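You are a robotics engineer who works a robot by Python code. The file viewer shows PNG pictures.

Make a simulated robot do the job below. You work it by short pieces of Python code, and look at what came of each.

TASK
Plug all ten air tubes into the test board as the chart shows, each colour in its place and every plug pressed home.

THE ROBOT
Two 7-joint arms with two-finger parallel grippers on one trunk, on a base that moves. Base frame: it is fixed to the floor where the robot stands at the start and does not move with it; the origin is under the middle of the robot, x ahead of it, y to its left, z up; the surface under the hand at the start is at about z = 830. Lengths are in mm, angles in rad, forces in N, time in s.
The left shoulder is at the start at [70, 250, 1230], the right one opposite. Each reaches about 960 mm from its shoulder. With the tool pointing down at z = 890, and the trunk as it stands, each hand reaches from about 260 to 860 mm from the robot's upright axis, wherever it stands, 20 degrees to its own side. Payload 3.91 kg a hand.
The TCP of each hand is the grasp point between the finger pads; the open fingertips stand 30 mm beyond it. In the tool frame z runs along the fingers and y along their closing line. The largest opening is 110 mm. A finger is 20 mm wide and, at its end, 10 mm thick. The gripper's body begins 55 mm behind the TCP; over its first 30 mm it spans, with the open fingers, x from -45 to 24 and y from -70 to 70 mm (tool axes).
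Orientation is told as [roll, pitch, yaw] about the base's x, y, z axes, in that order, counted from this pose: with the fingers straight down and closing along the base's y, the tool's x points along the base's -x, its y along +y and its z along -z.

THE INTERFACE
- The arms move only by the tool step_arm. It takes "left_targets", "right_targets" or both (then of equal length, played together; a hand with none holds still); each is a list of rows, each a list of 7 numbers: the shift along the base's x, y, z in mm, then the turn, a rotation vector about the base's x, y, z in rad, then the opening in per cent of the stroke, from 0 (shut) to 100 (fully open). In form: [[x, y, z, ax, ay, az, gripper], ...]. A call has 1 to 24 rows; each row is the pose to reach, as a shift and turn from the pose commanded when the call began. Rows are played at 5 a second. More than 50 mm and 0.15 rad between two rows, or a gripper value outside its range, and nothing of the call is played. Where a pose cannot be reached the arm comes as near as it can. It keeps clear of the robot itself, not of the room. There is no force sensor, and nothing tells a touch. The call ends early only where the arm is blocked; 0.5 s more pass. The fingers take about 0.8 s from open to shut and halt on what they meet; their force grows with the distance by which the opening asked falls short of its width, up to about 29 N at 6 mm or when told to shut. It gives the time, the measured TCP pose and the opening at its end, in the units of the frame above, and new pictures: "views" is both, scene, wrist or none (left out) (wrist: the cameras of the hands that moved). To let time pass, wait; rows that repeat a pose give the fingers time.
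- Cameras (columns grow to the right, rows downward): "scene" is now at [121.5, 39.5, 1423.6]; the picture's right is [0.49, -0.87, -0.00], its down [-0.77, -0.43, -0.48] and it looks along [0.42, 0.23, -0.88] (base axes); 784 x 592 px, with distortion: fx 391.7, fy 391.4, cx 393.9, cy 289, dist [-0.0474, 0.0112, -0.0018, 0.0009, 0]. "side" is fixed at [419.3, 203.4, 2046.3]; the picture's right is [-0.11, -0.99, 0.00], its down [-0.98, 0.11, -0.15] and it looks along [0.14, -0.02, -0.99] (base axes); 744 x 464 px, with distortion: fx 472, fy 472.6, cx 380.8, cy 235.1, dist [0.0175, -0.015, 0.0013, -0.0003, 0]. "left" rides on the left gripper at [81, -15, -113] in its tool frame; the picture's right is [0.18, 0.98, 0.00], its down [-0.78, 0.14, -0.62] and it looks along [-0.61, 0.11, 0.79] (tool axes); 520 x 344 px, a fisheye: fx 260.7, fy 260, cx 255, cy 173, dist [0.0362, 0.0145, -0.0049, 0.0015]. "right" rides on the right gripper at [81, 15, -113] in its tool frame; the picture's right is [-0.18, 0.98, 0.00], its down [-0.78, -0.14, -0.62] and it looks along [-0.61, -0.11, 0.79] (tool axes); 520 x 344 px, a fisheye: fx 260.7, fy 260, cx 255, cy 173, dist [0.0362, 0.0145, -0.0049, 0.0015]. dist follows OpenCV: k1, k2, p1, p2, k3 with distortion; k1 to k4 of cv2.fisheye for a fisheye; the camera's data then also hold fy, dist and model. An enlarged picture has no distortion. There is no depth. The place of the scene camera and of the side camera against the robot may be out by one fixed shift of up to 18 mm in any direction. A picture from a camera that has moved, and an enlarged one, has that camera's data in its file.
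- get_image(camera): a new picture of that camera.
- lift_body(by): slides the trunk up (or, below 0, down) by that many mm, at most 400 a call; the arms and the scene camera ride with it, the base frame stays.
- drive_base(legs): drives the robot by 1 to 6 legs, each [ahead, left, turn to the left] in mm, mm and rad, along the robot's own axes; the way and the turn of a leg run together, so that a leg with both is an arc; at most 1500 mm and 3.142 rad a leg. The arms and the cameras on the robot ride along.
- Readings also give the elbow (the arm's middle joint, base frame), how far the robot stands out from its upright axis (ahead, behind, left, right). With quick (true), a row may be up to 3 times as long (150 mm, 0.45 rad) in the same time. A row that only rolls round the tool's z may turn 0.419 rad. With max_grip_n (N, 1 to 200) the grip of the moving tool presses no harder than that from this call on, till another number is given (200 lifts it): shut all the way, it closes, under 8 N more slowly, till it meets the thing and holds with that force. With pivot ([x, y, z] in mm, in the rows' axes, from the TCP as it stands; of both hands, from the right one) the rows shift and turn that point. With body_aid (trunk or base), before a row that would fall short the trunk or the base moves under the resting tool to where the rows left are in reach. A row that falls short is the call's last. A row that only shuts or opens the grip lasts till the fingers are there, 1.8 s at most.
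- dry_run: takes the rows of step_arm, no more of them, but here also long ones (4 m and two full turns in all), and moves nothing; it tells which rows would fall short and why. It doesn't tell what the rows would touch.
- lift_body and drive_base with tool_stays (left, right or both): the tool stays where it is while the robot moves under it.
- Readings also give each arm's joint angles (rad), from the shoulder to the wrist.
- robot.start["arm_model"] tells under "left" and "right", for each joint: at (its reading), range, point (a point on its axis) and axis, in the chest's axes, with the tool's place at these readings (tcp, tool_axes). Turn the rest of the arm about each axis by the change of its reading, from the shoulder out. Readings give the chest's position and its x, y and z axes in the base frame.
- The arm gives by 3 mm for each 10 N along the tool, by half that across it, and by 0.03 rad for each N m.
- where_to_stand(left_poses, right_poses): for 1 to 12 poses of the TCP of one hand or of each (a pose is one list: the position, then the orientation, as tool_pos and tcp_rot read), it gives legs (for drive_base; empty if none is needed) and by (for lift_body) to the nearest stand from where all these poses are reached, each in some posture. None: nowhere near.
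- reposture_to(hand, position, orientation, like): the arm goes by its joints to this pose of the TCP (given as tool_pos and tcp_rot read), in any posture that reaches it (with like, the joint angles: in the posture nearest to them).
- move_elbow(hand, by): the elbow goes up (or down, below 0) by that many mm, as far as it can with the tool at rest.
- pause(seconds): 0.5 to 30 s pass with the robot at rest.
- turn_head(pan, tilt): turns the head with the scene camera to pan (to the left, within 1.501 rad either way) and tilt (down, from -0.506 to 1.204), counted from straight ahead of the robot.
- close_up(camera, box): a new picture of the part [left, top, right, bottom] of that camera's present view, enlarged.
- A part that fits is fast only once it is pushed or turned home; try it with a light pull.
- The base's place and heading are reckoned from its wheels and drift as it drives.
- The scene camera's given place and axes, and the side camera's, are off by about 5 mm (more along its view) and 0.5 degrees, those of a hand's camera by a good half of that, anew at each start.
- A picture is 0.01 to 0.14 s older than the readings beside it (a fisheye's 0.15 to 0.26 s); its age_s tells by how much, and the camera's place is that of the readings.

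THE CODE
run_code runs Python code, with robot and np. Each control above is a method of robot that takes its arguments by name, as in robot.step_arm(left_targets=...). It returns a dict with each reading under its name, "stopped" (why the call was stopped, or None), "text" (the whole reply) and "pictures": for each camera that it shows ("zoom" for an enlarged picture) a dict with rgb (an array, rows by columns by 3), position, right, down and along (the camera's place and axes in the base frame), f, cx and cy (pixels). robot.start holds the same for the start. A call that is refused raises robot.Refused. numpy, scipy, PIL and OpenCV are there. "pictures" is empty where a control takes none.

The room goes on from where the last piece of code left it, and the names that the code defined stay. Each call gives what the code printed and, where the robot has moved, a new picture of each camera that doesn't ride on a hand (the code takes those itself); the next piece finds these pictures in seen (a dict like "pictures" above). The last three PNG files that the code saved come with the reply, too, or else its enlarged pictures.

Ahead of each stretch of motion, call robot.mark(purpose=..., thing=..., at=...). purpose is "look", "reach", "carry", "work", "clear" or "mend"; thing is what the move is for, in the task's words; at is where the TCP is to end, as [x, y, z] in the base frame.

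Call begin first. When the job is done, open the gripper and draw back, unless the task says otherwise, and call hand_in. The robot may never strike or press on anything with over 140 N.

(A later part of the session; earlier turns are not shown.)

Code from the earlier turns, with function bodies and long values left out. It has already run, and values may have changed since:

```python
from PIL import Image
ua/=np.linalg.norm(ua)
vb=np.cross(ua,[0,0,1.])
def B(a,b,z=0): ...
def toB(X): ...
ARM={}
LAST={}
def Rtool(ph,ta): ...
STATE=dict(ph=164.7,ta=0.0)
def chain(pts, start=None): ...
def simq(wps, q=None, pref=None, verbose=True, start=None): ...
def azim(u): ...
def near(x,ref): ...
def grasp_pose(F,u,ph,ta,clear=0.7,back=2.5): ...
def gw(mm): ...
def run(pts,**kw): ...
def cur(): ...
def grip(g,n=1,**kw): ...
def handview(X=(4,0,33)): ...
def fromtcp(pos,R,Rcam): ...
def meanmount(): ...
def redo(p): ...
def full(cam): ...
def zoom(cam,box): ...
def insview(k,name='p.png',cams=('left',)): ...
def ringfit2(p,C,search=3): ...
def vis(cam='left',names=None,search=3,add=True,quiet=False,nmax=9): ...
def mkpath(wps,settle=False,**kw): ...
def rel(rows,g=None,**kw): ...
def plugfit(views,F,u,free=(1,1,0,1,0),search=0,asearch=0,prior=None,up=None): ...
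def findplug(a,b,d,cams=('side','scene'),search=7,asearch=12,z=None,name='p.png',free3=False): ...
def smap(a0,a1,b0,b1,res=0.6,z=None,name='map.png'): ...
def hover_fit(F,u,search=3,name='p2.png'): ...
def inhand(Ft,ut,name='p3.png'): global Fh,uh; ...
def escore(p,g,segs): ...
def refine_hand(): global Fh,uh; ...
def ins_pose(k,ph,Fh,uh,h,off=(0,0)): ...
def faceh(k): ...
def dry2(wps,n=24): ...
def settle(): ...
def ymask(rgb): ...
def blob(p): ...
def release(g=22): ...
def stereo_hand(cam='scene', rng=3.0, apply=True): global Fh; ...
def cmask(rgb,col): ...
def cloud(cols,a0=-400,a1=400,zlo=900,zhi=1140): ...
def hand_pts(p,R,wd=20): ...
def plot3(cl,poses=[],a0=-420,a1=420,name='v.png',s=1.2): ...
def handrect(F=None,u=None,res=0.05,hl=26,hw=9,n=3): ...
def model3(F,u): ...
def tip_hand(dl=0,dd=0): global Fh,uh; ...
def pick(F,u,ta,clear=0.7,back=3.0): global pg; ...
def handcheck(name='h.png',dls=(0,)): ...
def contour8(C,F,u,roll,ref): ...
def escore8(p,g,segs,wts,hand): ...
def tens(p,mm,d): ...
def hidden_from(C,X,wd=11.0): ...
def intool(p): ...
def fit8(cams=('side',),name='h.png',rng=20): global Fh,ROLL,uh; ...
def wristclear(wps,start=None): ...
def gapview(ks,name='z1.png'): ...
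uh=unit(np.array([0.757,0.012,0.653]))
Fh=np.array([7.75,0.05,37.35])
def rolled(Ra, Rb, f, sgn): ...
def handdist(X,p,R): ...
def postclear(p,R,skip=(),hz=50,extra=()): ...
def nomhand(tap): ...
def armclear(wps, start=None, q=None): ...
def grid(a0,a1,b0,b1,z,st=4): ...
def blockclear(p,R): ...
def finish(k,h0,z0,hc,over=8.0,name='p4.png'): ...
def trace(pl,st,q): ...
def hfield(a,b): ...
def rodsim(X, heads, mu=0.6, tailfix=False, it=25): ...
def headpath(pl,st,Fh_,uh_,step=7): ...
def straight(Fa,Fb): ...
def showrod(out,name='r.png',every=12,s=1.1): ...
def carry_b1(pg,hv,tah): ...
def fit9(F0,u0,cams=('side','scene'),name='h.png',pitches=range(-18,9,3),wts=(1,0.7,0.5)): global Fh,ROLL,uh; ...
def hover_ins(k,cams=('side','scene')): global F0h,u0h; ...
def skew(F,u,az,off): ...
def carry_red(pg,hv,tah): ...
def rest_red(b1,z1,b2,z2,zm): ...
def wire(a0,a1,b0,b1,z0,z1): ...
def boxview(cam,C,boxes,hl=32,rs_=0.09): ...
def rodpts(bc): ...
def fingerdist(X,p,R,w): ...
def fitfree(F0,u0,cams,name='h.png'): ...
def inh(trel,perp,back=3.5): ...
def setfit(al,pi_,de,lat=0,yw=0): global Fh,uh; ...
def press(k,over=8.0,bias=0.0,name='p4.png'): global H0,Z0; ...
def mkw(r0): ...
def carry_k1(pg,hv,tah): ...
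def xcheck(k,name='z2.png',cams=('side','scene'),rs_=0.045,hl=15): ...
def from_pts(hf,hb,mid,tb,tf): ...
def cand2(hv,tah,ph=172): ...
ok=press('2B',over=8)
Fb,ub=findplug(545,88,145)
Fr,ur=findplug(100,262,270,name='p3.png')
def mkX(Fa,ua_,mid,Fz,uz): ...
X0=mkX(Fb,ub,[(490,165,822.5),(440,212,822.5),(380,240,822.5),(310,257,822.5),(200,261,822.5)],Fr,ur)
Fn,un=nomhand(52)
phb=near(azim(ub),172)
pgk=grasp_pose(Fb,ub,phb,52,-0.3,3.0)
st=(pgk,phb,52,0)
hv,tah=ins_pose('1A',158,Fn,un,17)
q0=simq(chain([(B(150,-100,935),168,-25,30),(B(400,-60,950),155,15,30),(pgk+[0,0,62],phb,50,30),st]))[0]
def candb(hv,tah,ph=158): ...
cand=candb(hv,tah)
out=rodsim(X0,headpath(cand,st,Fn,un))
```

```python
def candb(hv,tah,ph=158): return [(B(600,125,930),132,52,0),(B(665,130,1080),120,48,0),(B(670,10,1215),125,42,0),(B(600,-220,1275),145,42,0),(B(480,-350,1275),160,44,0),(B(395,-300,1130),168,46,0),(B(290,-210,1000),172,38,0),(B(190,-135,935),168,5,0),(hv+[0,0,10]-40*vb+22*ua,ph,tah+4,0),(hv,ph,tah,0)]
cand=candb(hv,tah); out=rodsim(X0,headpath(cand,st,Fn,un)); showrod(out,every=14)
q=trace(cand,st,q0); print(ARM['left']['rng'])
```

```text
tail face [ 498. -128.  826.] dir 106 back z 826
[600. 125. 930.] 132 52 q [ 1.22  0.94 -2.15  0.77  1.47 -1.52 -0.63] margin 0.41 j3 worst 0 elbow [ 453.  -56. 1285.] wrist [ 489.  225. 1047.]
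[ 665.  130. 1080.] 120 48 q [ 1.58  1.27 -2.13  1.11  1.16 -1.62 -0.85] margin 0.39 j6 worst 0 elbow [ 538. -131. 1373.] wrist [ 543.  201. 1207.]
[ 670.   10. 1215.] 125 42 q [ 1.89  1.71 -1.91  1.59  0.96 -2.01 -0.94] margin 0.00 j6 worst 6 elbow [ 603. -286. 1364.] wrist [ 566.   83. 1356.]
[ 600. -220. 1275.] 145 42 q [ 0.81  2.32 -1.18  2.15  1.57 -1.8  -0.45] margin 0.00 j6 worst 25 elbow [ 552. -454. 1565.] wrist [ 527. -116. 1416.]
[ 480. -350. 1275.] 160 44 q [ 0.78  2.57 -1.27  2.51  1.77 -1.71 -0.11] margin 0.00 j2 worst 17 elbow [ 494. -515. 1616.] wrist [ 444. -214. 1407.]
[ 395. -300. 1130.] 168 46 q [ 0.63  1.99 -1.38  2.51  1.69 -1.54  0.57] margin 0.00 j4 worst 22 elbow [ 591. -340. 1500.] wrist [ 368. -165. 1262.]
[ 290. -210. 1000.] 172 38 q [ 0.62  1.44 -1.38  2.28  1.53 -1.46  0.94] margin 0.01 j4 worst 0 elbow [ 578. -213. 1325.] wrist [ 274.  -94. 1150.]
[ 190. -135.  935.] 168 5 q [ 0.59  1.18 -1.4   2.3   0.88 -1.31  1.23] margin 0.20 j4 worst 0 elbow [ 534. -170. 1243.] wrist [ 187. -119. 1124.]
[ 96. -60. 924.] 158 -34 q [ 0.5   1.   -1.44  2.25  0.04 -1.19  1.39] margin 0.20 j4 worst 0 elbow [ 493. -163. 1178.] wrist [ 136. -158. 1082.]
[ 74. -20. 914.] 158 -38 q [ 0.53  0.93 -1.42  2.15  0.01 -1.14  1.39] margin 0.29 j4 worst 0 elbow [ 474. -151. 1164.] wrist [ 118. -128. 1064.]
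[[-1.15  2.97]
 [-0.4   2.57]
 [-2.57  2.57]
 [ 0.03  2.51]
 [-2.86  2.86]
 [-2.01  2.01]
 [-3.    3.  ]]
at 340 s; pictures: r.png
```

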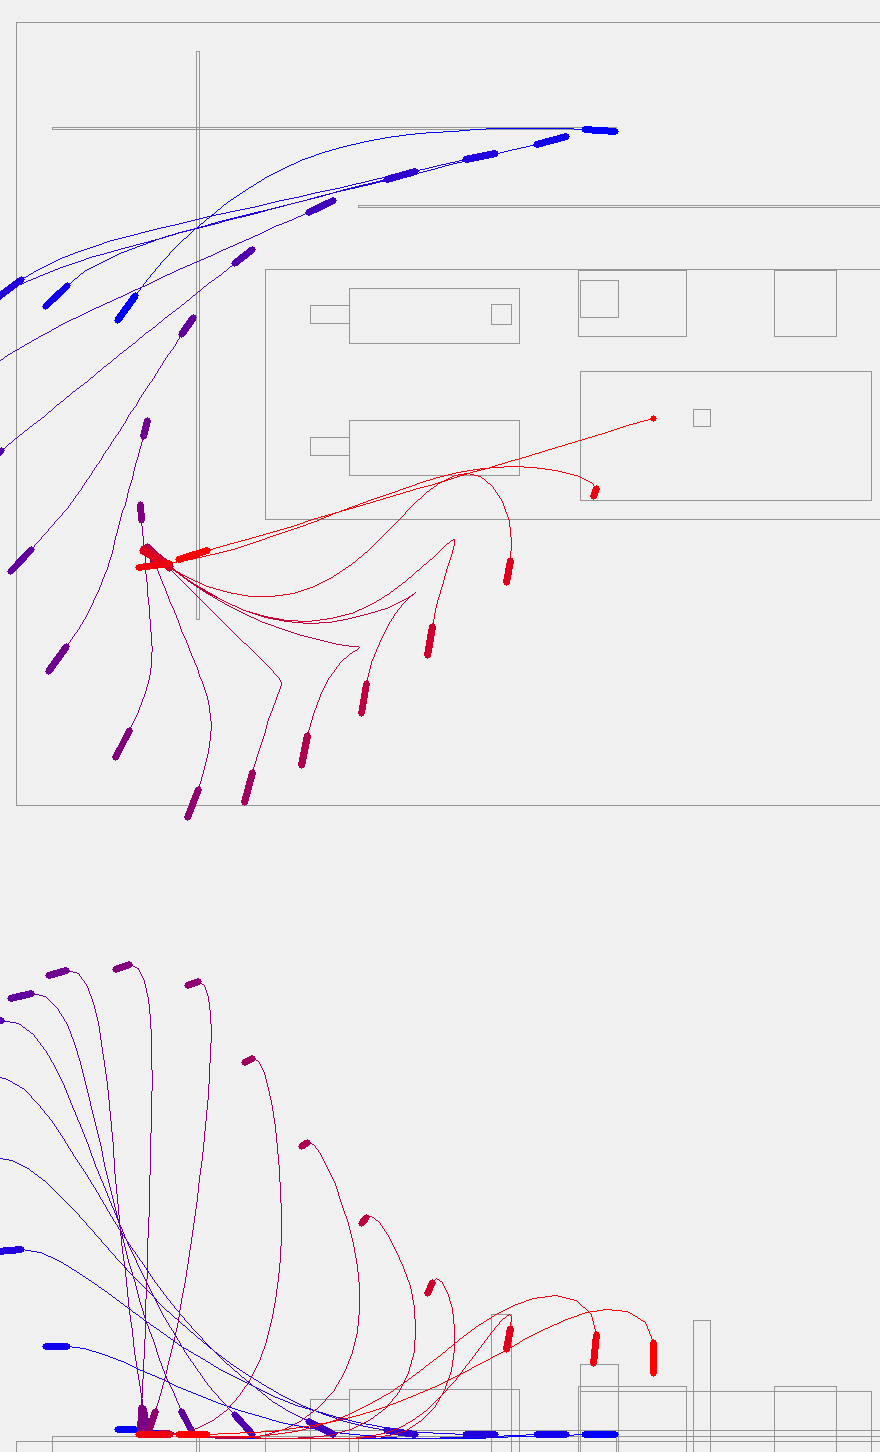

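```python
def candb(hv,tah,ph=158): return [(B(600,125,930),130,52,0),(B(670,125,1070),110,50,0),(B(700,-20,1170),105,46,0),(B(690,-280,1200),122,42,0),(B(620,-440,1180),148,40,0),(B(450,-310,1050),165,40,0),(B(290,-190,970),170,30,0),(B(185,-125,932),166,0,0),(hv+[0,0,10]-40*vb+22*ua,ph,tah+4,0),(hv,ph,tah,0)]
cand=candb(hv,tah); out=rodsim(X0,headpath(cand,st,Fn,un)); showrod(out,every=14)
q=trace(cand,st,q0)
```

```text
tail face [507. -95. 826.] dir 100 back z 826
[600. 125. 930.] 130 52 q [ 1.23  0.96 -2.16  0.8   1.44 -1.51 -0.63] margin 0.41 j3 worst 0 elbow [ 456.  -58. 1289.] wrist [ 485.  221. 1047.]
[ 670.  125. 1070.] 110 50 q [ 1.57  1.33 -2.12  1.23  1.02 -1.55 -0.89] margin 0.41 j3 worst 0 elbow [ 550. -149. 1371.] wrist [ 533.  175. 1192.]
[ 700.  -20. 1170.] 105 46 q [ 1.73  1.86 -1.89  1.75  0.77 -1.76 -1.16] margin 0.25 j6 worst 0 elbow [ 609. -348. 1360.] wrist [ 568.   15. 1302.]
[ 690. -280. 1200.] 122 42 q [ 1.28  2.44 -1.65  2.15  0.99 -1.63 -0.97] margin 0.12 j2 worst 0 elbow [ 546. -561. 1463.] wrist [ 582. -213. 1341.]
[ 620. -440. 1180.] 148 40 q [ 0.92  2.57 -1.85  2.31  1.19 -1.33 -0.55] margin 0.00 j2 worst 50 elbow [ 504. -552. 1572.] wrist [ 543. -303. 1300.]
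[ 450. -310. 1050.] 165 40 q [ 0.84  1.97 -1.8   2.38  1.39 -1.38  0.42] margin 0.00 j2 worst 26 elbow [ 600. -362. 1470.] wrist [ 418. -192. 1196.]
[ 290. -190.  970.] 170 30 q [ 0.93  1.42 -1.75  2.26  1.4  -1.32  0.94] margin 0.14 j4 worst 0 elbow [ 572. -196. 1331.] wrist [ 273.  -96. 1135.]
[ 185. -125.  932.] 166 0 q [ 0.88  1.18 -1.74  2.31  0.79 -1.2   1.33] margin 0.20 j4 worst 0 elbow [ 524. -139. 1270.] wrist [ 185. -125. 1122.]
[ 96. -60. 924.] 158 -34 q [ 0.76  1.   -1.74  2.25  0.03 -1.18  1.55] margin 0.20 j4 worst 0 elbow [ 481. -120. 1210.] wrist [ 136. -158. 1082.]
[ 74. -20. 914.] 158 -38 q [ 0.78  0.93 -1.71  2.15  0.01 -1.14  1.56] margin 0.29 j4 worst 0 elbow [ 462. -107. 1199.] wrist [ 118. -128. 1064.]
at 340 s; pictures: r.png
```

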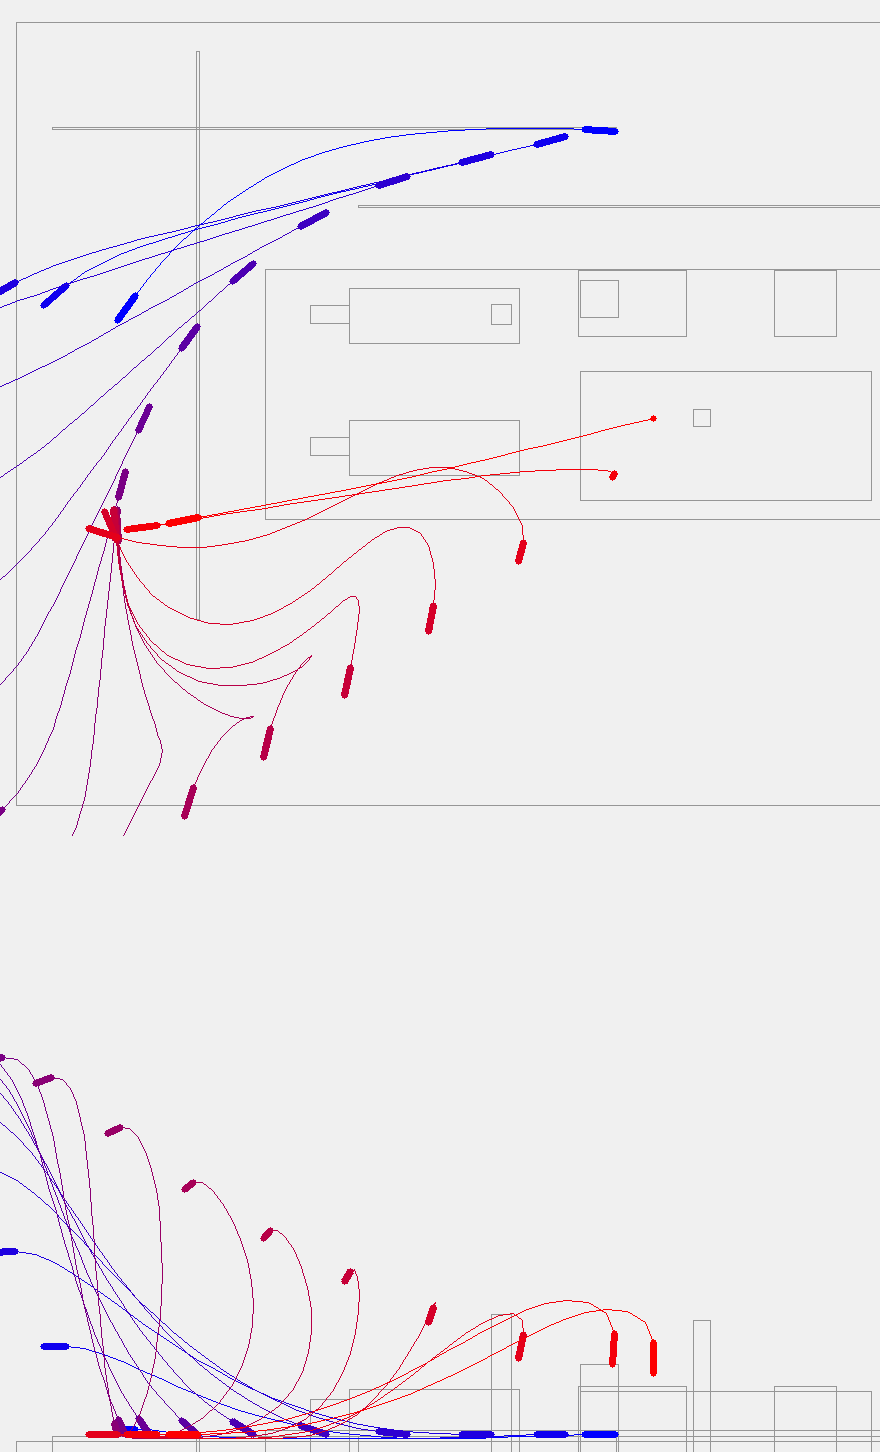

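```python
def candb(hv,tah,ph=158): return [(B(600,125,930),130,50,0),(B(670,125,1070),112,42,0),(B(675,10,1185),102,26,0),(B(620,-165,1245),98,12,0),(B(520,-165,1140),118,20,0),(B(350,-145,1020),152,24,0),(B(185,-115,935),164,-2,0),(hv+[0,0,10]-40*vb+22*ua,ph,tah+4,0),(hv,ph,tah,0)]
cand=candb(hv,tah); out=rodsim(X0,headpath(cand,st,Fn,un)); showrod(out,every=12)
q=trace(cand,st,q0)
```

```text
tail face [478.  50. 826.] dir 49 back z 826
[600. 125. 930.] 130 50 q [ 1.24  0.98 -2.15  0.83  1.45 -1.49 -0.62] margin 0.41 j3 worst 0 elbow [ 462.  -62. 1293.] wrist [ 489.  219. 1052.]
[ 670.  125. 1070.] 112 42 q [ 1.6   1.36 -2.1   1.21  1.12 -1.5  -0.93] margin 0.42 j3 worst 0 elbow [ 556. -160. 1374.] wrist [ 552.  173. 1211.]
[ 675.   10. 1185.] 102 26 q [ 1.82  1.85 -1.81  1.67  1.07 -1.71 -1.3 ] margin 0.30 j6 worst 0 elbow [ 609. -343. 1354.] wrist [ 594.   27. 1356.]
[ 620. -165. 1245.] 98 12 q [ 1.56  2.32 -1.43  2.08  1.44 -1.72 -1.43] margin 0.24 j6 worst 0 elbow [ 573. -527. 1387.] wrist [ 581. -160. 1431.]
[ 520. -165. 1140.] 118 20 q [ 1.39  2.16 -1.68  2.32  1.26 -1.59 -0.62] margin 0.19 j4 worst 0 elbow [ 594. -467. 1417.] wrist [ 463. -134. 1319.]
[ 350. -145. 1020.] 152 24 q [ 1.33  1.58 -1.98  2.29  1.34 -1.45  0.53] margin 0.16 j4 worst 0 elbow [ 593. -244. 1371.] wrist [ 314.  -77. 1194.]
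[ 185. -115.  935.] 164 -2 q [ 1.13  1.16 -2.01  2.31  0.77 -1.11  1.38] margin 0.19 j4 worst 0 elbow [ 514. -113. 1298.] wrist [ 187. -121. 1125.]
[ 96. -60. 924.] 158 -34 q [ 0.96  0.96 -1.97  2.25  0.03 -1.18  1.69] margin 0.20 j4 worst 0 elbow [ 465.  -87. 1236.] wrist [ 136. -158. 1082.]
[ 74. -20. 914.] 158 -38 q [ 0.97  0.9  -1.94  2.15  0.   -1.13  1.7 ] margin 0.29 j4 worst 0 elbow [ 446.  -75. 1228.] wrist [ 118. -128. 1064.]
at 340 s; pictures: r.png
```

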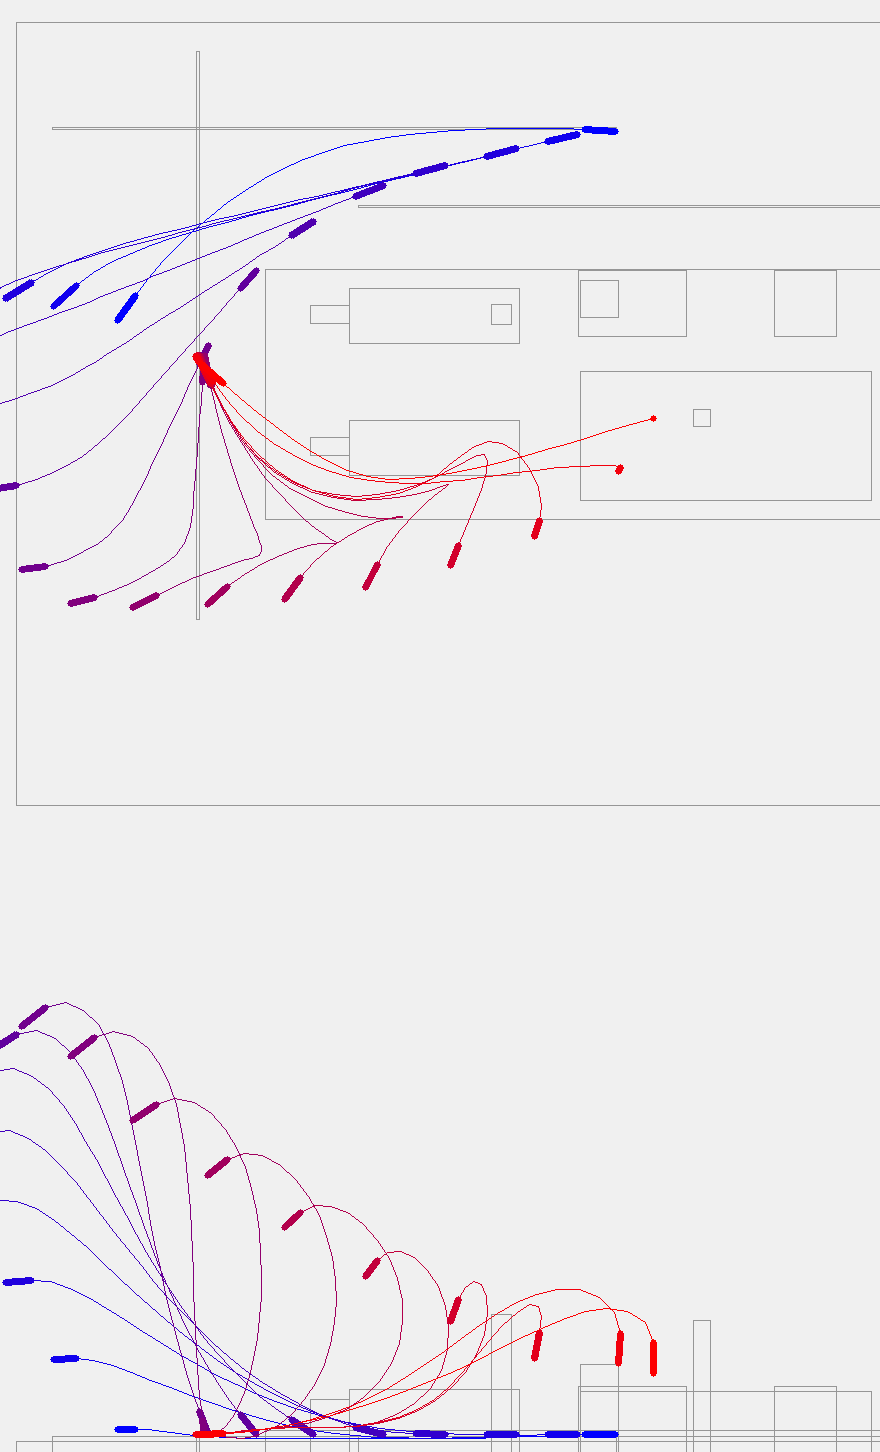

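```python
def ending(hv,tah,ph=158): return [(B(350,-150,1020),150,22,0),(B(185,-115,935),164,-2,0),(hv+[0,0,10]-40*vb+22*ua,ph,tah+4,0),(hv,ph,tah,0)]
V={'A':[(B(600,125,930),130,50,0),(B(660,120,1080),108,40,0),(B(660,20,1230),90,22,0),(B(610,-150,1320),85,10,0),(B(560,-180,1260),92,8,0),(B(480,-160,1120),120,16,0)],
   'B':[(B(600,125,930),130,50,0),(B(660,120,1080),108,35,0),(B(660,20,1210),95,10,0),(B(600,-170,1275),90,-15,0),(B(540,-200,1220),98,-14,0),(B(460,-175,1100),122,4,0)],
   'C':[(B(600,125,930),130,50,0),(B(665,120,1080),108,42,0),(B(670,10,1230),90,30,0),(B(650,-190,1320),88,24,0),(B(590,-200,1240),98,18,0),(B(490,-160,1110),122,20,0)]}
for k_,v in V.items():
    cand=v+ending(hv,tah); out=rodsim(X0,headpath(cand,st,Fn,un)); showrod(out,every=12,name='r%s.png'%k_,s=0.7)
    print(k_,'max tail z %.0f'%max(X[-1,2] for X in out)); q=trace(cand[:7],st,q0)
Image.fromarray(np.hstack([np.array(Image.open('r%s.png'%k_)) for k_ in V])).save('r.png')
```

```text
tail face [ 491. -152.  826.] dir 109 back z 826
A max tail z 838
[600. 125. 930.] 130 50 q [ 1.24  0.98 -2.15  0.83  1.45 -1.49 -0.62] margin 0.41 j3 worst 0 elbow [ 462.  -62. 1293.] wrist [ 489.  219. 1052.]
[ 660.  120. 1080.] 108 40 q [ 1.64  1.42 -2.08  1.31  1.09 -1.5  -0.97] margin 0.42 j3 worst 0 elbow [ 567. -180. 1377.] wrist [ 544.  158. 1226.]
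[ 660.   20. 1230.] 90 22 q [ 1.85  1.86 -1.7   1.7   1.12 -1.75 -1.53] margin 0.26 j6 worst 0 elbow [ 609. -346. 1352.] wrist [ 589.   20. 1406.]
[ 610. -150. 1320.] 85 10 q [ 1.48  2.27 -1.19  2.03  1.59 -1.81 -1.64] margin 0.16 j6 worst 0 elbow [ 579. -511. 1411.] wrist [ 577. -153. 1507.]
[ 560. -180. 1260.] 92 8 q [ 1.41  2.39 -1.32  2.23  1.61 -1.63 -1.42] margin 0.18 j2 worst 0 elbow [ 559. -548. 1430.] wrist [ 534. -179. 1448.]
[ 480. -160. 1120.] 120 16 q [ 1.35  2.11 -1.71  2.37  1.28 -1.5  -0.48] margin 0.14 j4 worst 0 elbow [ 599. -444. 1420.] wrist [ 435. -134. 1303.]
[ 350. -150. 1020.] 150 22 q [ 1.31  1.61 -1.97  2.32  1.3  -1.43  0.51] margin 0.13 j4 worst 0 elbow [ 595. -253. 1373.] wrist [ 314.  -88. 1196.]
tail face [510. -78. 826.] dir 95 back z 826
B max tail z 826
[600. 125. 930.] 130 50 q [ 1.24  0.98 -2.15  0.83  1.45 -1.49 -0.62] margin 0.41 j3 worst 0 elbow [ 462.  -62. 1293.] wrist [ 489.  219. 1052.]
[ 660.  120. 1080.] 108 35 q [ 1.64  1.44 -2.06  1.3   1.14 -1.47 -1.01] margin 0.42 j3 worst 0 elbow [ 571. -188. 1377.] wrist [ 556.  154. 1236.]
[ 660.   20. 1210.] 95 10 q [ 1.86  1.86 -1.72  1.6   1.32 -1.71 -1.5 ] margin 0.29 j6 worst 0 elbow [ 609. -344. 1351.] wrist [ 627.   23. 1397.]
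[ 600. -170. 1275.] 90 -15 q [ 1.52  2.32 -1.36  1.89  1.92 -1.77 -1.68] margin 0.22 j6 worst 0 elbow [ 573. -527. 1397.] wrist [ 649. -170. 1459.]
[ 540. -200. 1220.] 98 -14 q [ 1.51  2.46 -1.5   2.14  1.88 -1.55 -1.48] margin 0.11 j2 worst 0 elbow [ 547. -575. 1401.] wrist [ 586. -206. 1404.]
[ 460. -175. 1100.] 122 4 q [ 1.39  2.22 -1.81  2.39  1.32 -1.29 -0.53] margin 0.11 j2 worst 0 elbow [ 587. -487. 1417.] wrist [ 449. -168. 1290.]
[ 350. -150. 1020.] 150 22 q [ 1.37  1.61 -2.02  2.32  1.3  -1.43  0.51] margin 0.10 j4 worst 0 elbow [ 595. -253. 1372.] wrist [ 314.  -88. 1196.]
tail face [ 490. -154.  826.] dir 110 back z 826
C max tail z 828
[600. 125. 930.] 130 50 q [ 1.24  0.98 -2.15  0.83  1.45 -1.49 -0.62] margin 0.41 j3 worst 0 elbow [ 462.  -62. 1293.] wrist [ 489.  219. 1052.]
[ 665.  120. 1080.] 108 42 q [ 1.63  1.41 -2.09  1.3   1.07 -1.51 -0.96] margin 0.42 j3 worst 0 elbow [ 565. -176. 1377.] wrist [ 544.  159. 1221.]
[ 670.   10. 1230.] 90 30 q [ 1.83  1.89 -1.71  1.77  0.99 -1.75 -1.5 ] margin 0.26 j6 worst 0 elbow [ 609. -356. 1352.] wrist [ 575.   10. 1395.]
[ 650. -190. 1320.] 88 24 q [ 1.47  2.4  -1.22  2.11  1.36 -1.74 -1.67] margin 0.17 j2 worst 0 elbow [ 557. -555. 1417.] wrist [ 573. -193. 1494.]
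[ 590. -200. 1240.] 98 18 q [ 1.43  2.42 -1.41  2.26  1.39 -1.63 -1.33] margin 0.14 j2 worst 0 elbow [ 552. -562. 1425.] wrist [ 532. -192. 1421.]
[ 490. -160. 1110.] 122 20 q [ 1.36  2.07 -1.76  2.34  1.23 -1.55 -0.43] margin 0.17 j4 worst 0 elbow [ 602. -432. 1413.] wrist [ 435. -126. 1289.]
[ 350. -150. 1020.] 150 22 q [ 1.35  1.61 -2.01  2.32  1.3  -1.43  0.51] margin 0.15 j4 worst 0 elbow [ 595. -253. 1373.] wrist [ 314.  -88. 1196.]
at 340 s; pictures: rB.png, rC.png, r.png
```

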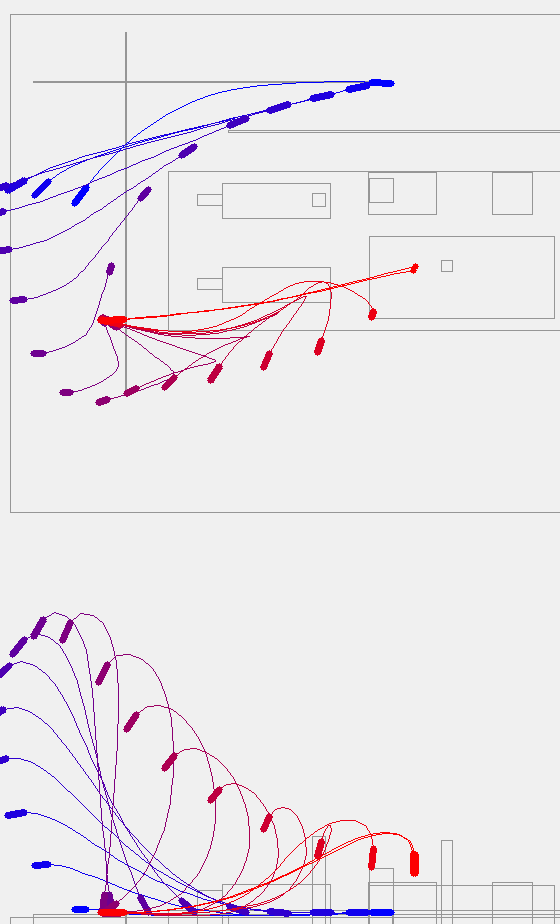

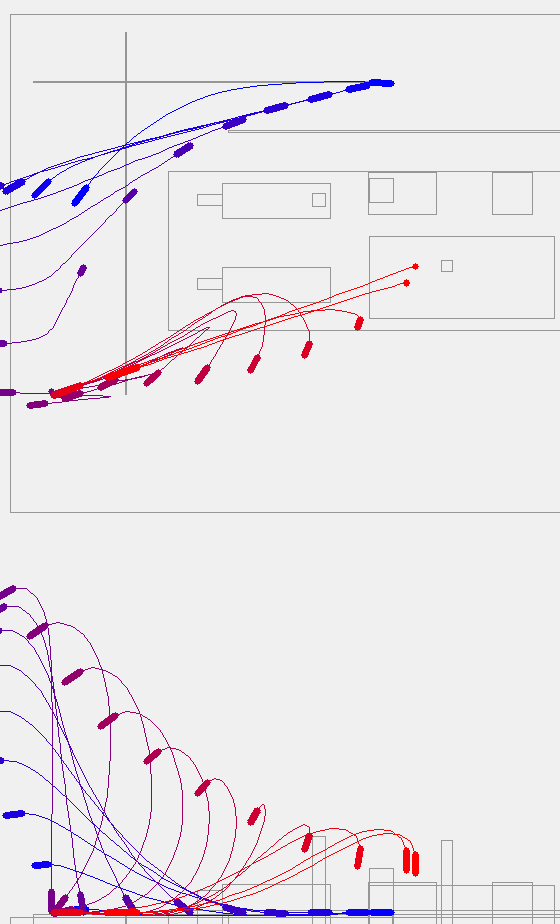

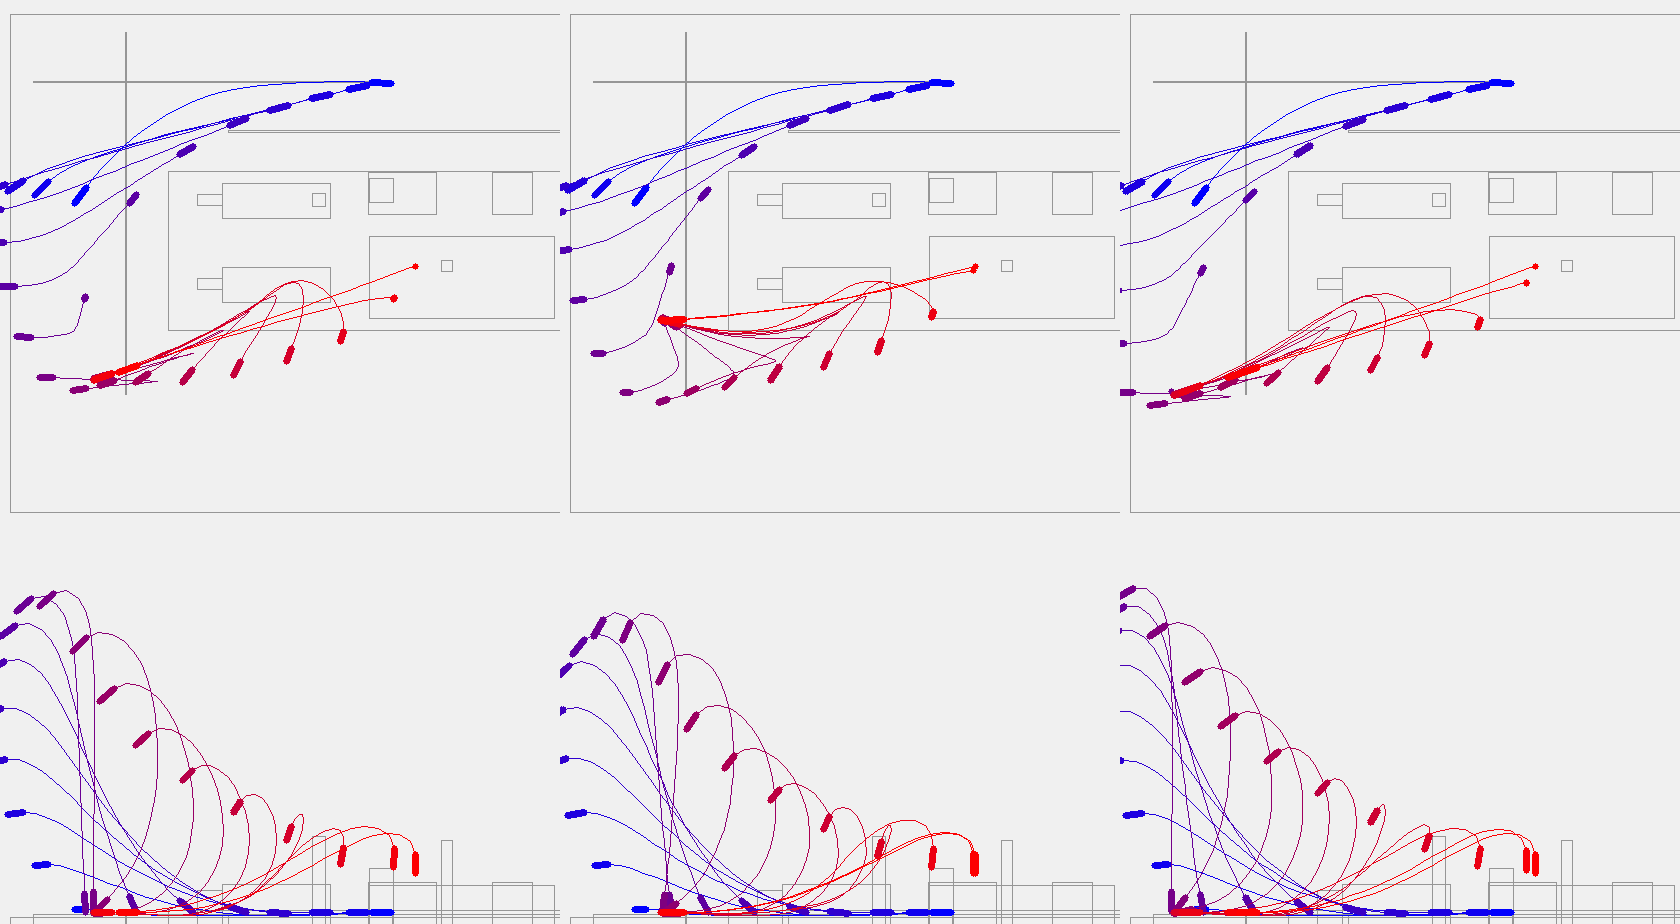

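```python
F,u=Fb,ub; TA=48
tp,tR=cur(); ph=near(azim(u),172); pg=grasp_pose(F,u,ph,TA,-0.3,3.0)
r0=(tp-38*tR[:,2]+[0,0,6],STATE['ph'],STATE['ta'],gw(22))
plan=[r0,(B(120,-110,935),170,-28,gw(26)),(B(380,-70,950),158,10,gw(30)),(pg+[0,0,62]-20*vb-10*ua,ph,TA-4,gw(30)),(pg+[0,0,22],ph,TA,gw(30))]
q=trace(plan+[(pg,ph,TA,30)],(tp,STATE['ph'],STATE['ta'],gw(22)),LAST['left_joint angles']); t_=dry2(chain(plan+[(pg,ph,TA,30)])); print(t_)
if 'every row' in t_:
    plan[0]=release(22)
    robot.mark(purpose='reach',thing='plug of the last blue tube',at=list(map(float,pg)))
    ok=run(plan,settle=True)
    if ok: F2,u2,s=hover_fit(F,u,search=4)
```

```text
[ 28. -88. 933.] 172 -41 q [ 0.93  0.66 -1.99  2.23 -0.01 -1.62  2.  ] margin 0.28 j4 worst 0 elbow [ 363.  -50. 1179.] wrist [  45. -210. 1077.]
[ 120. -110.  935.] 170 -28 q [ 0.99  0.95 -2.06  2.36  0.11 -1.37  1.9 ] margin 0.15 j4 worst 0 elbow [ 460.  -82. 1239.] wrist [ 135. -198. 1103.]
[380. -70. 950.] 158 10 q [ 1.35  1.54 -2.1   2.06  1.26 -1.08  0.48] margin 0.14 j4 worst 0 elbow [ 588. -230. 1366.] wrist [ 368.  -39. 1137.]
[520.  94. 910.] 144.9610088442114 44 q [ 1.26  1.   -2.13  1.    1.63 -1.51 -0.31] margin 0.44 j3 worst 0 elbow [ 470.  -66. 1300.] wrist [ 444.  202. 1046.]
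[530. 114. 870.] 144.9610088442114 48 q [ 1.1   0.82 -2.11  0.65  1.69 -1.53 -0.47] margin 0.44 j3 worst 0 elbow [ 415.  -44. 1244.] wrist [449. 230. 997.]
[530. 114. 848.] 144.9610088442114 48 q [ 1.04  0.76 -2.1   0.52  1.72 -1.51 -0.52] margin 0.46 j3 worst 0 elbow [ 395.  -44. 1219.] wrist [449. 230. 975.]
every row is in reach
t 341.1 left [496.4, 42.9, 901.7] [0.006, -0.714, 0.121] w 22.4 q [0.927, 0.646, -1.993, 2.122, -0.016, -1.527, 2.0] elbow [421.3, 372.1, 1177.1] chest [95.7, -105.3, 1380.0]
err [ 1.2   1.81 -0.36] [1.72 2.83 2.28]
t 345.6 left [534.9, 579.9, 869.4] [0.001, 0.841, -0.342] w 30.2 q [1.1, 0.84, -2.077, 0.67, 1.656, -1.536, -0.454] elbow [405.4, 430.5, 1246.3] chest [95.2, -103.9, 1381.3]
left rings [] rms 0.00 visual-reading [0.26 0.1  0.37] [ 0.46 -0.8   1.08]
hand cam plug [548.05  88.73 826.55] dir 145.8 score 0.64 moved [ 1.   -0.27  0.  ]
at 346 s; pictures: scene, side, p2.png
```

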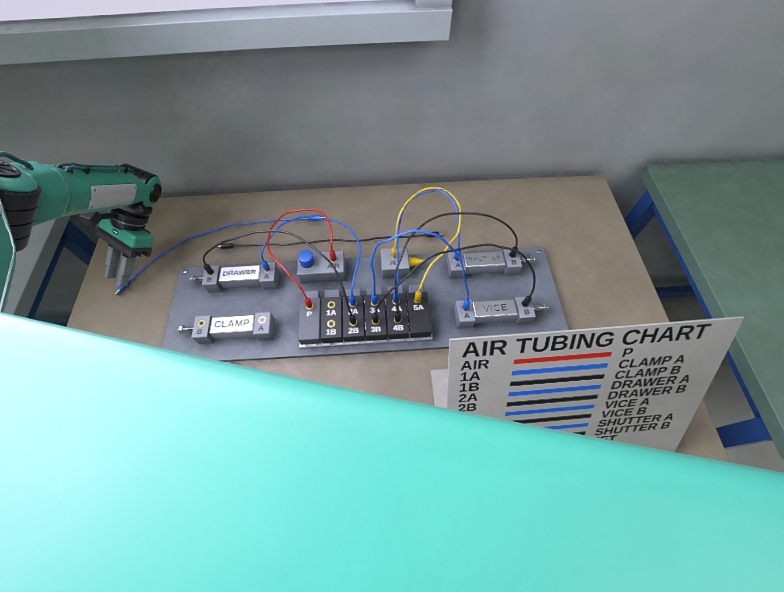

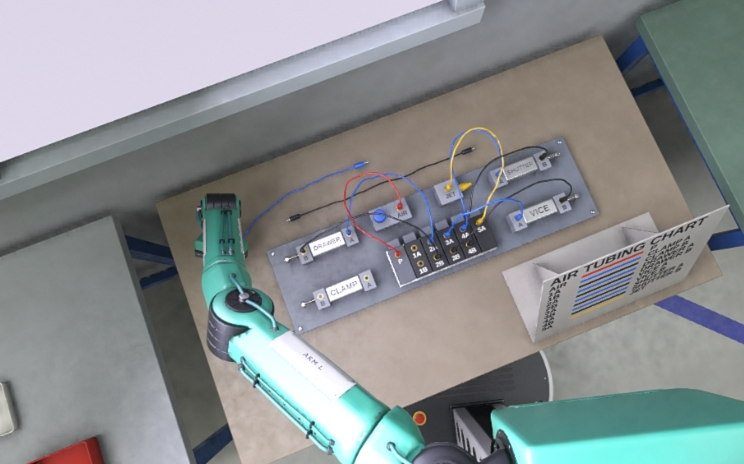

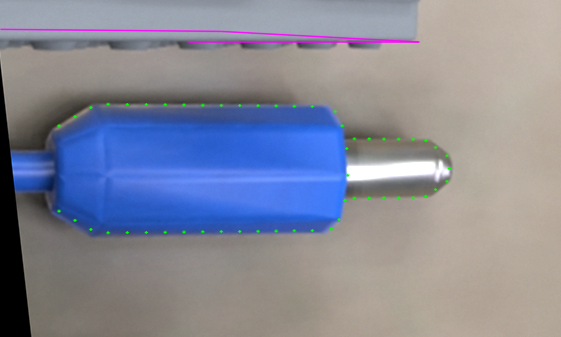

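```python
def candb(hv,tah,ph=158): return [(B(600,125,930),130,46,0),(B(660,120,1080),108,37,0),(B(660,20,1230),90,20,0),(B(610,-145,1318),85,8,0),(B(560,-172,1258),92,6,0),(B(482,-152,1120),120,14,0),(B(350,-142,1015),150,19,0),(B(185,-112,935),164,-6,0),(hv+[0,0,10]-40*vb+22*ua,ph,tah+4,0),(hv,ph,tah,0)]
Fn,un=nomhand(TA); hv,tah=ins_pose('1A',158,Fn,un,17); pgk=grasp_pose(F2,u2,145.8,TA,-0.3,3.0)
t_=dry2(chain([(pgk,145.8,TA,30)]+candb(hv,tah))); print(t_)
if 'every row' in t_:
    ok=pick(F2,u2,TA,clear=-0.3,back=3.0); print(ok,Fh,uh)
    if ok:
        hv,tah=ins_pose('1A',158,Fh,uh,17); plan=candb(hv,tah)
        robot.mark(purpose='carry',thing='blue plug to valve port 1A',at=list(map(float,hv)))
        ok=run(plan,vmax=34)
        if ok: settle(); hover_ins('1A'); xcheck('1A')
        smap(-100,660,-360,300,0.7,name='p.png')
```

```text
every row is in reach
err [-2.15 -1.75  0.44] [ 2.97  4.52 -3.92]
t 346.8 left [532.7, 576.5, 848.2] [0.002, 0.843, -0.333] w 30.2 q [1.033, 0.778, -2.051, 0.553, 1.676, -1.524, -0.492] elbow [412.1, 416.0, 1221.7] chest [95.2, -104.0, 1381.4]
t 347.4 left [532.8, 576.5, 848.4] [0.002, 0.845, -0.333] w 11.4 q [1.033, 0.778, -2.053, 0.553, 1.676, -1.525, -0.492] elbow [412.1, 416.0, 1221.7] chest [95.3, -103.9, 1381.3]
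in hand [ 5.44  0.   38.59] shift 1.85 score 0.49 corner behind face 3.4
True [ 5.44  0.   38.59] [0.66 0.   0.75]
err [ 0.84  0.14 -0.11] [ 0.52 -8.32  0.79]
t 358.2 left [525.4, 102.9, 913.9] [0.002, -0.734, -0.118] w 11.8 q [0.906, 0.913, -1.904, 2.149, -0.115, -1.152, 1.726] elbow [361.5, 452.8, 1219.2] chest [94.1, -105.2, 1380.6]
left rings ['1B', 'CLA', '1A'] rms 0.18 visual-reading [-0.32  0.48 -1.35] [-2.33  0.75  0.53]
-12 along -0.3 roll 14 hand 0.550 depth -0.5 [0.51 0.49] total 1.147
-9 along -0.1 roll 16 hand 0.564 depth -1.0 [0.5 0.5] total 1.157
-6 along -0.1 roll 14 hand 0.585 depth 0.0 [0.51 0.5 ] total 1.191
-3 along -0.1 roll 16 hand 0.587 depth 0.0 [0.53 0.51] total 1.210
0 along 0.3 roll 7 hand 0.550 depth 0.5 [0.54 0.51] total 1.185
3 along 0.1 roll 11 hand 0.518 depth 1.0 [0.56 0.49] total 1.153
6 along 0.2 roll 16 hand 0.514 depth 0.5 [0.52 0.47] total 1.112
[(np.float64(1.243), -2.0, 0.1), (np.float64(1.217), -3.9, 0.1), (np.float64(1.216), -3.8, 0.0)]
along 0.07 pitch -2.0 roll 5 lat -0.29 yaw 0.8 depth 0.13 corner behind face 3.2
tip-socket (a,b,z) [ 0.96 -0.05  3.72] face h 16.01 tilt [-25.78  16.8 ]
at 359 s; pictures: scene, side, h.png, z2.png, p.png
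```

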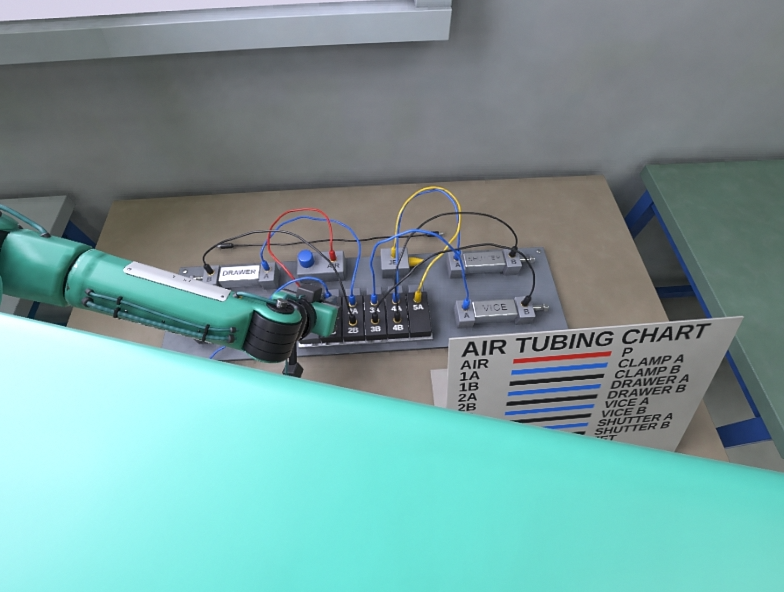

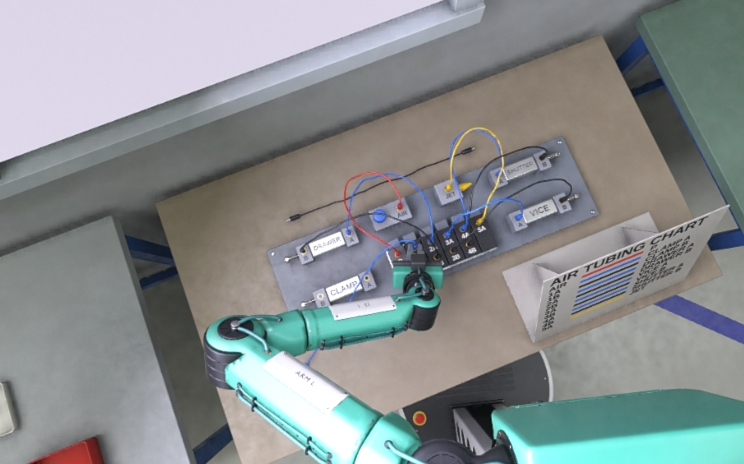

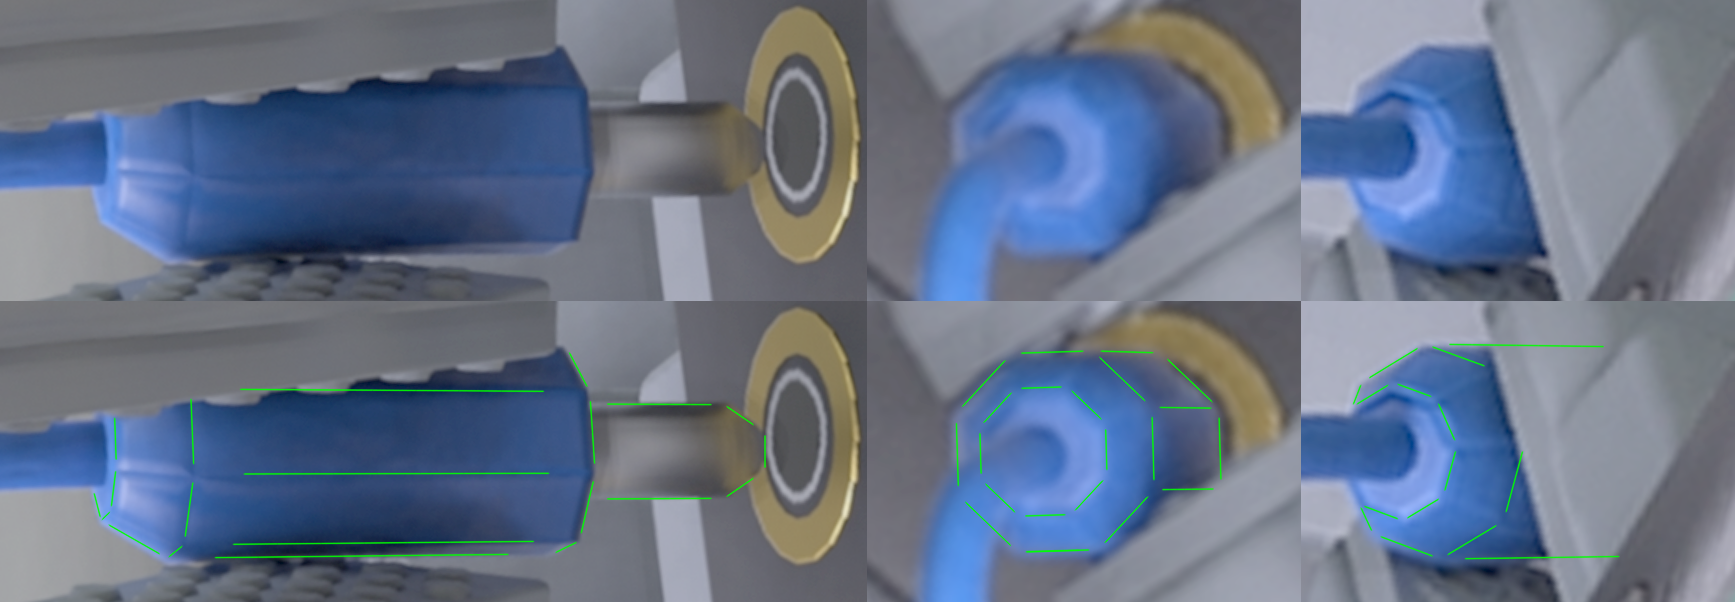

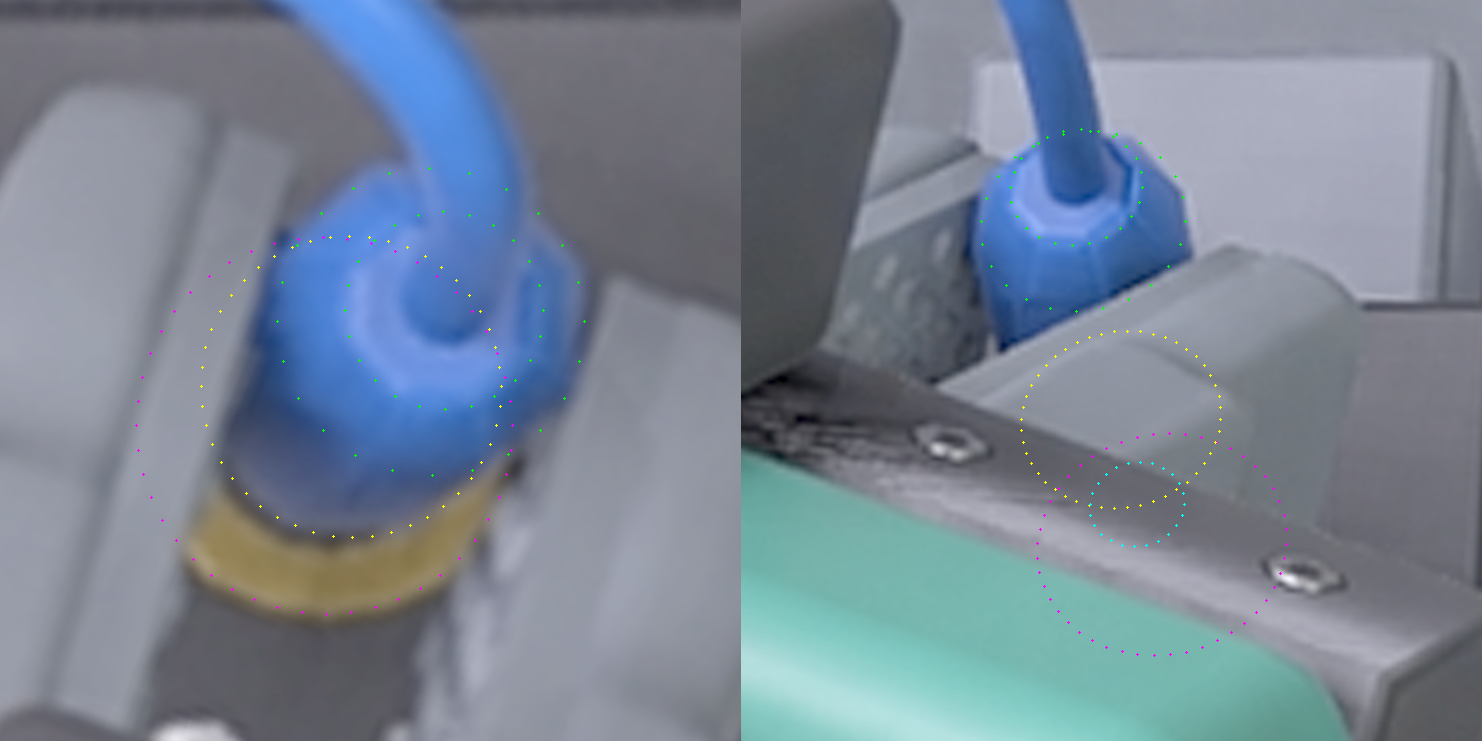

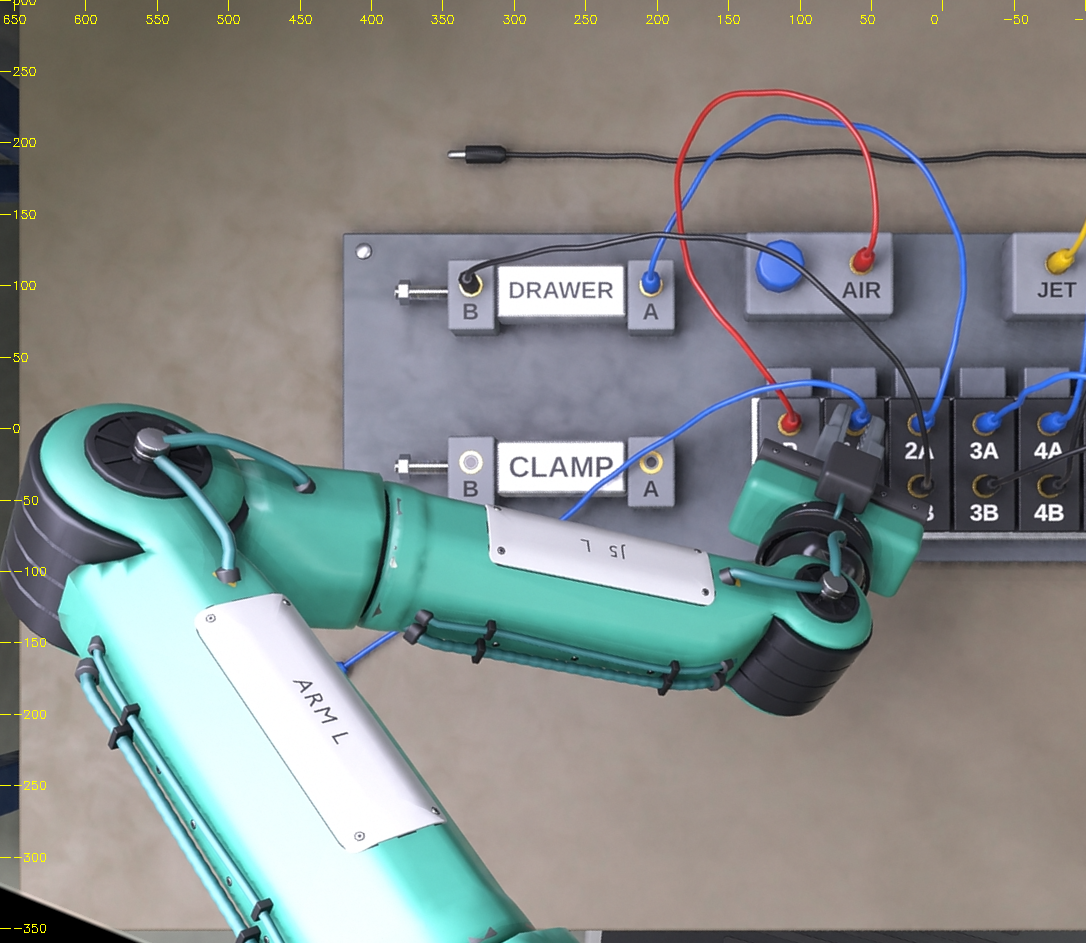

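```python
ok=press('1A',over=8); print(ok)
gapview(['1A'])
```

```text
t 360.0 left [523.1, 102.2, 907.1] [0.0, -0.765, -0.117] w 11.8 q [0.888, 0.899, -1.918, 2.128, -0.178, -1.157, 1.763] elbow [363.3, 447.6, 1212.3] chest [93.7, -105.0, 1381.0]
lead-in face height 9.41
t 361.1 left [523.5, 101.9, 896.0] [0.002, -0.776, -0.117] w 11.8 q [0.866, 0.89, -1.913, 2.1, -0.209, -1.147, 1.777] elbow [360.3, 448.3, 1206.2] chest [92.1, -105.7, 1380.6]
face height by reading -1.69
t 362.0 left [523.5, 103.2, 897.7] [0.0, -0.755, -0.119] w 11.8 q [0.871, 0.895, -1.909, 2.107, -0.182, -1.143, 1.761] elbow [360.8, 445.1, 1203.8] chest [95.2, -105.3, 1381.5]
rise under pull 1.70
left rings ['1B', 'CLA'] rms 0.09 visual-reading [ 0.09 -0.37 -1.53] [-1.74 -0.32  0.88]
tip-socket (a,b,z) [  0.21  -0.49 -12.59] face h -0.29 tilt [-4.01 13.49]
False
at 362 s; pictures: scene, side, p4.png, z1.png
```

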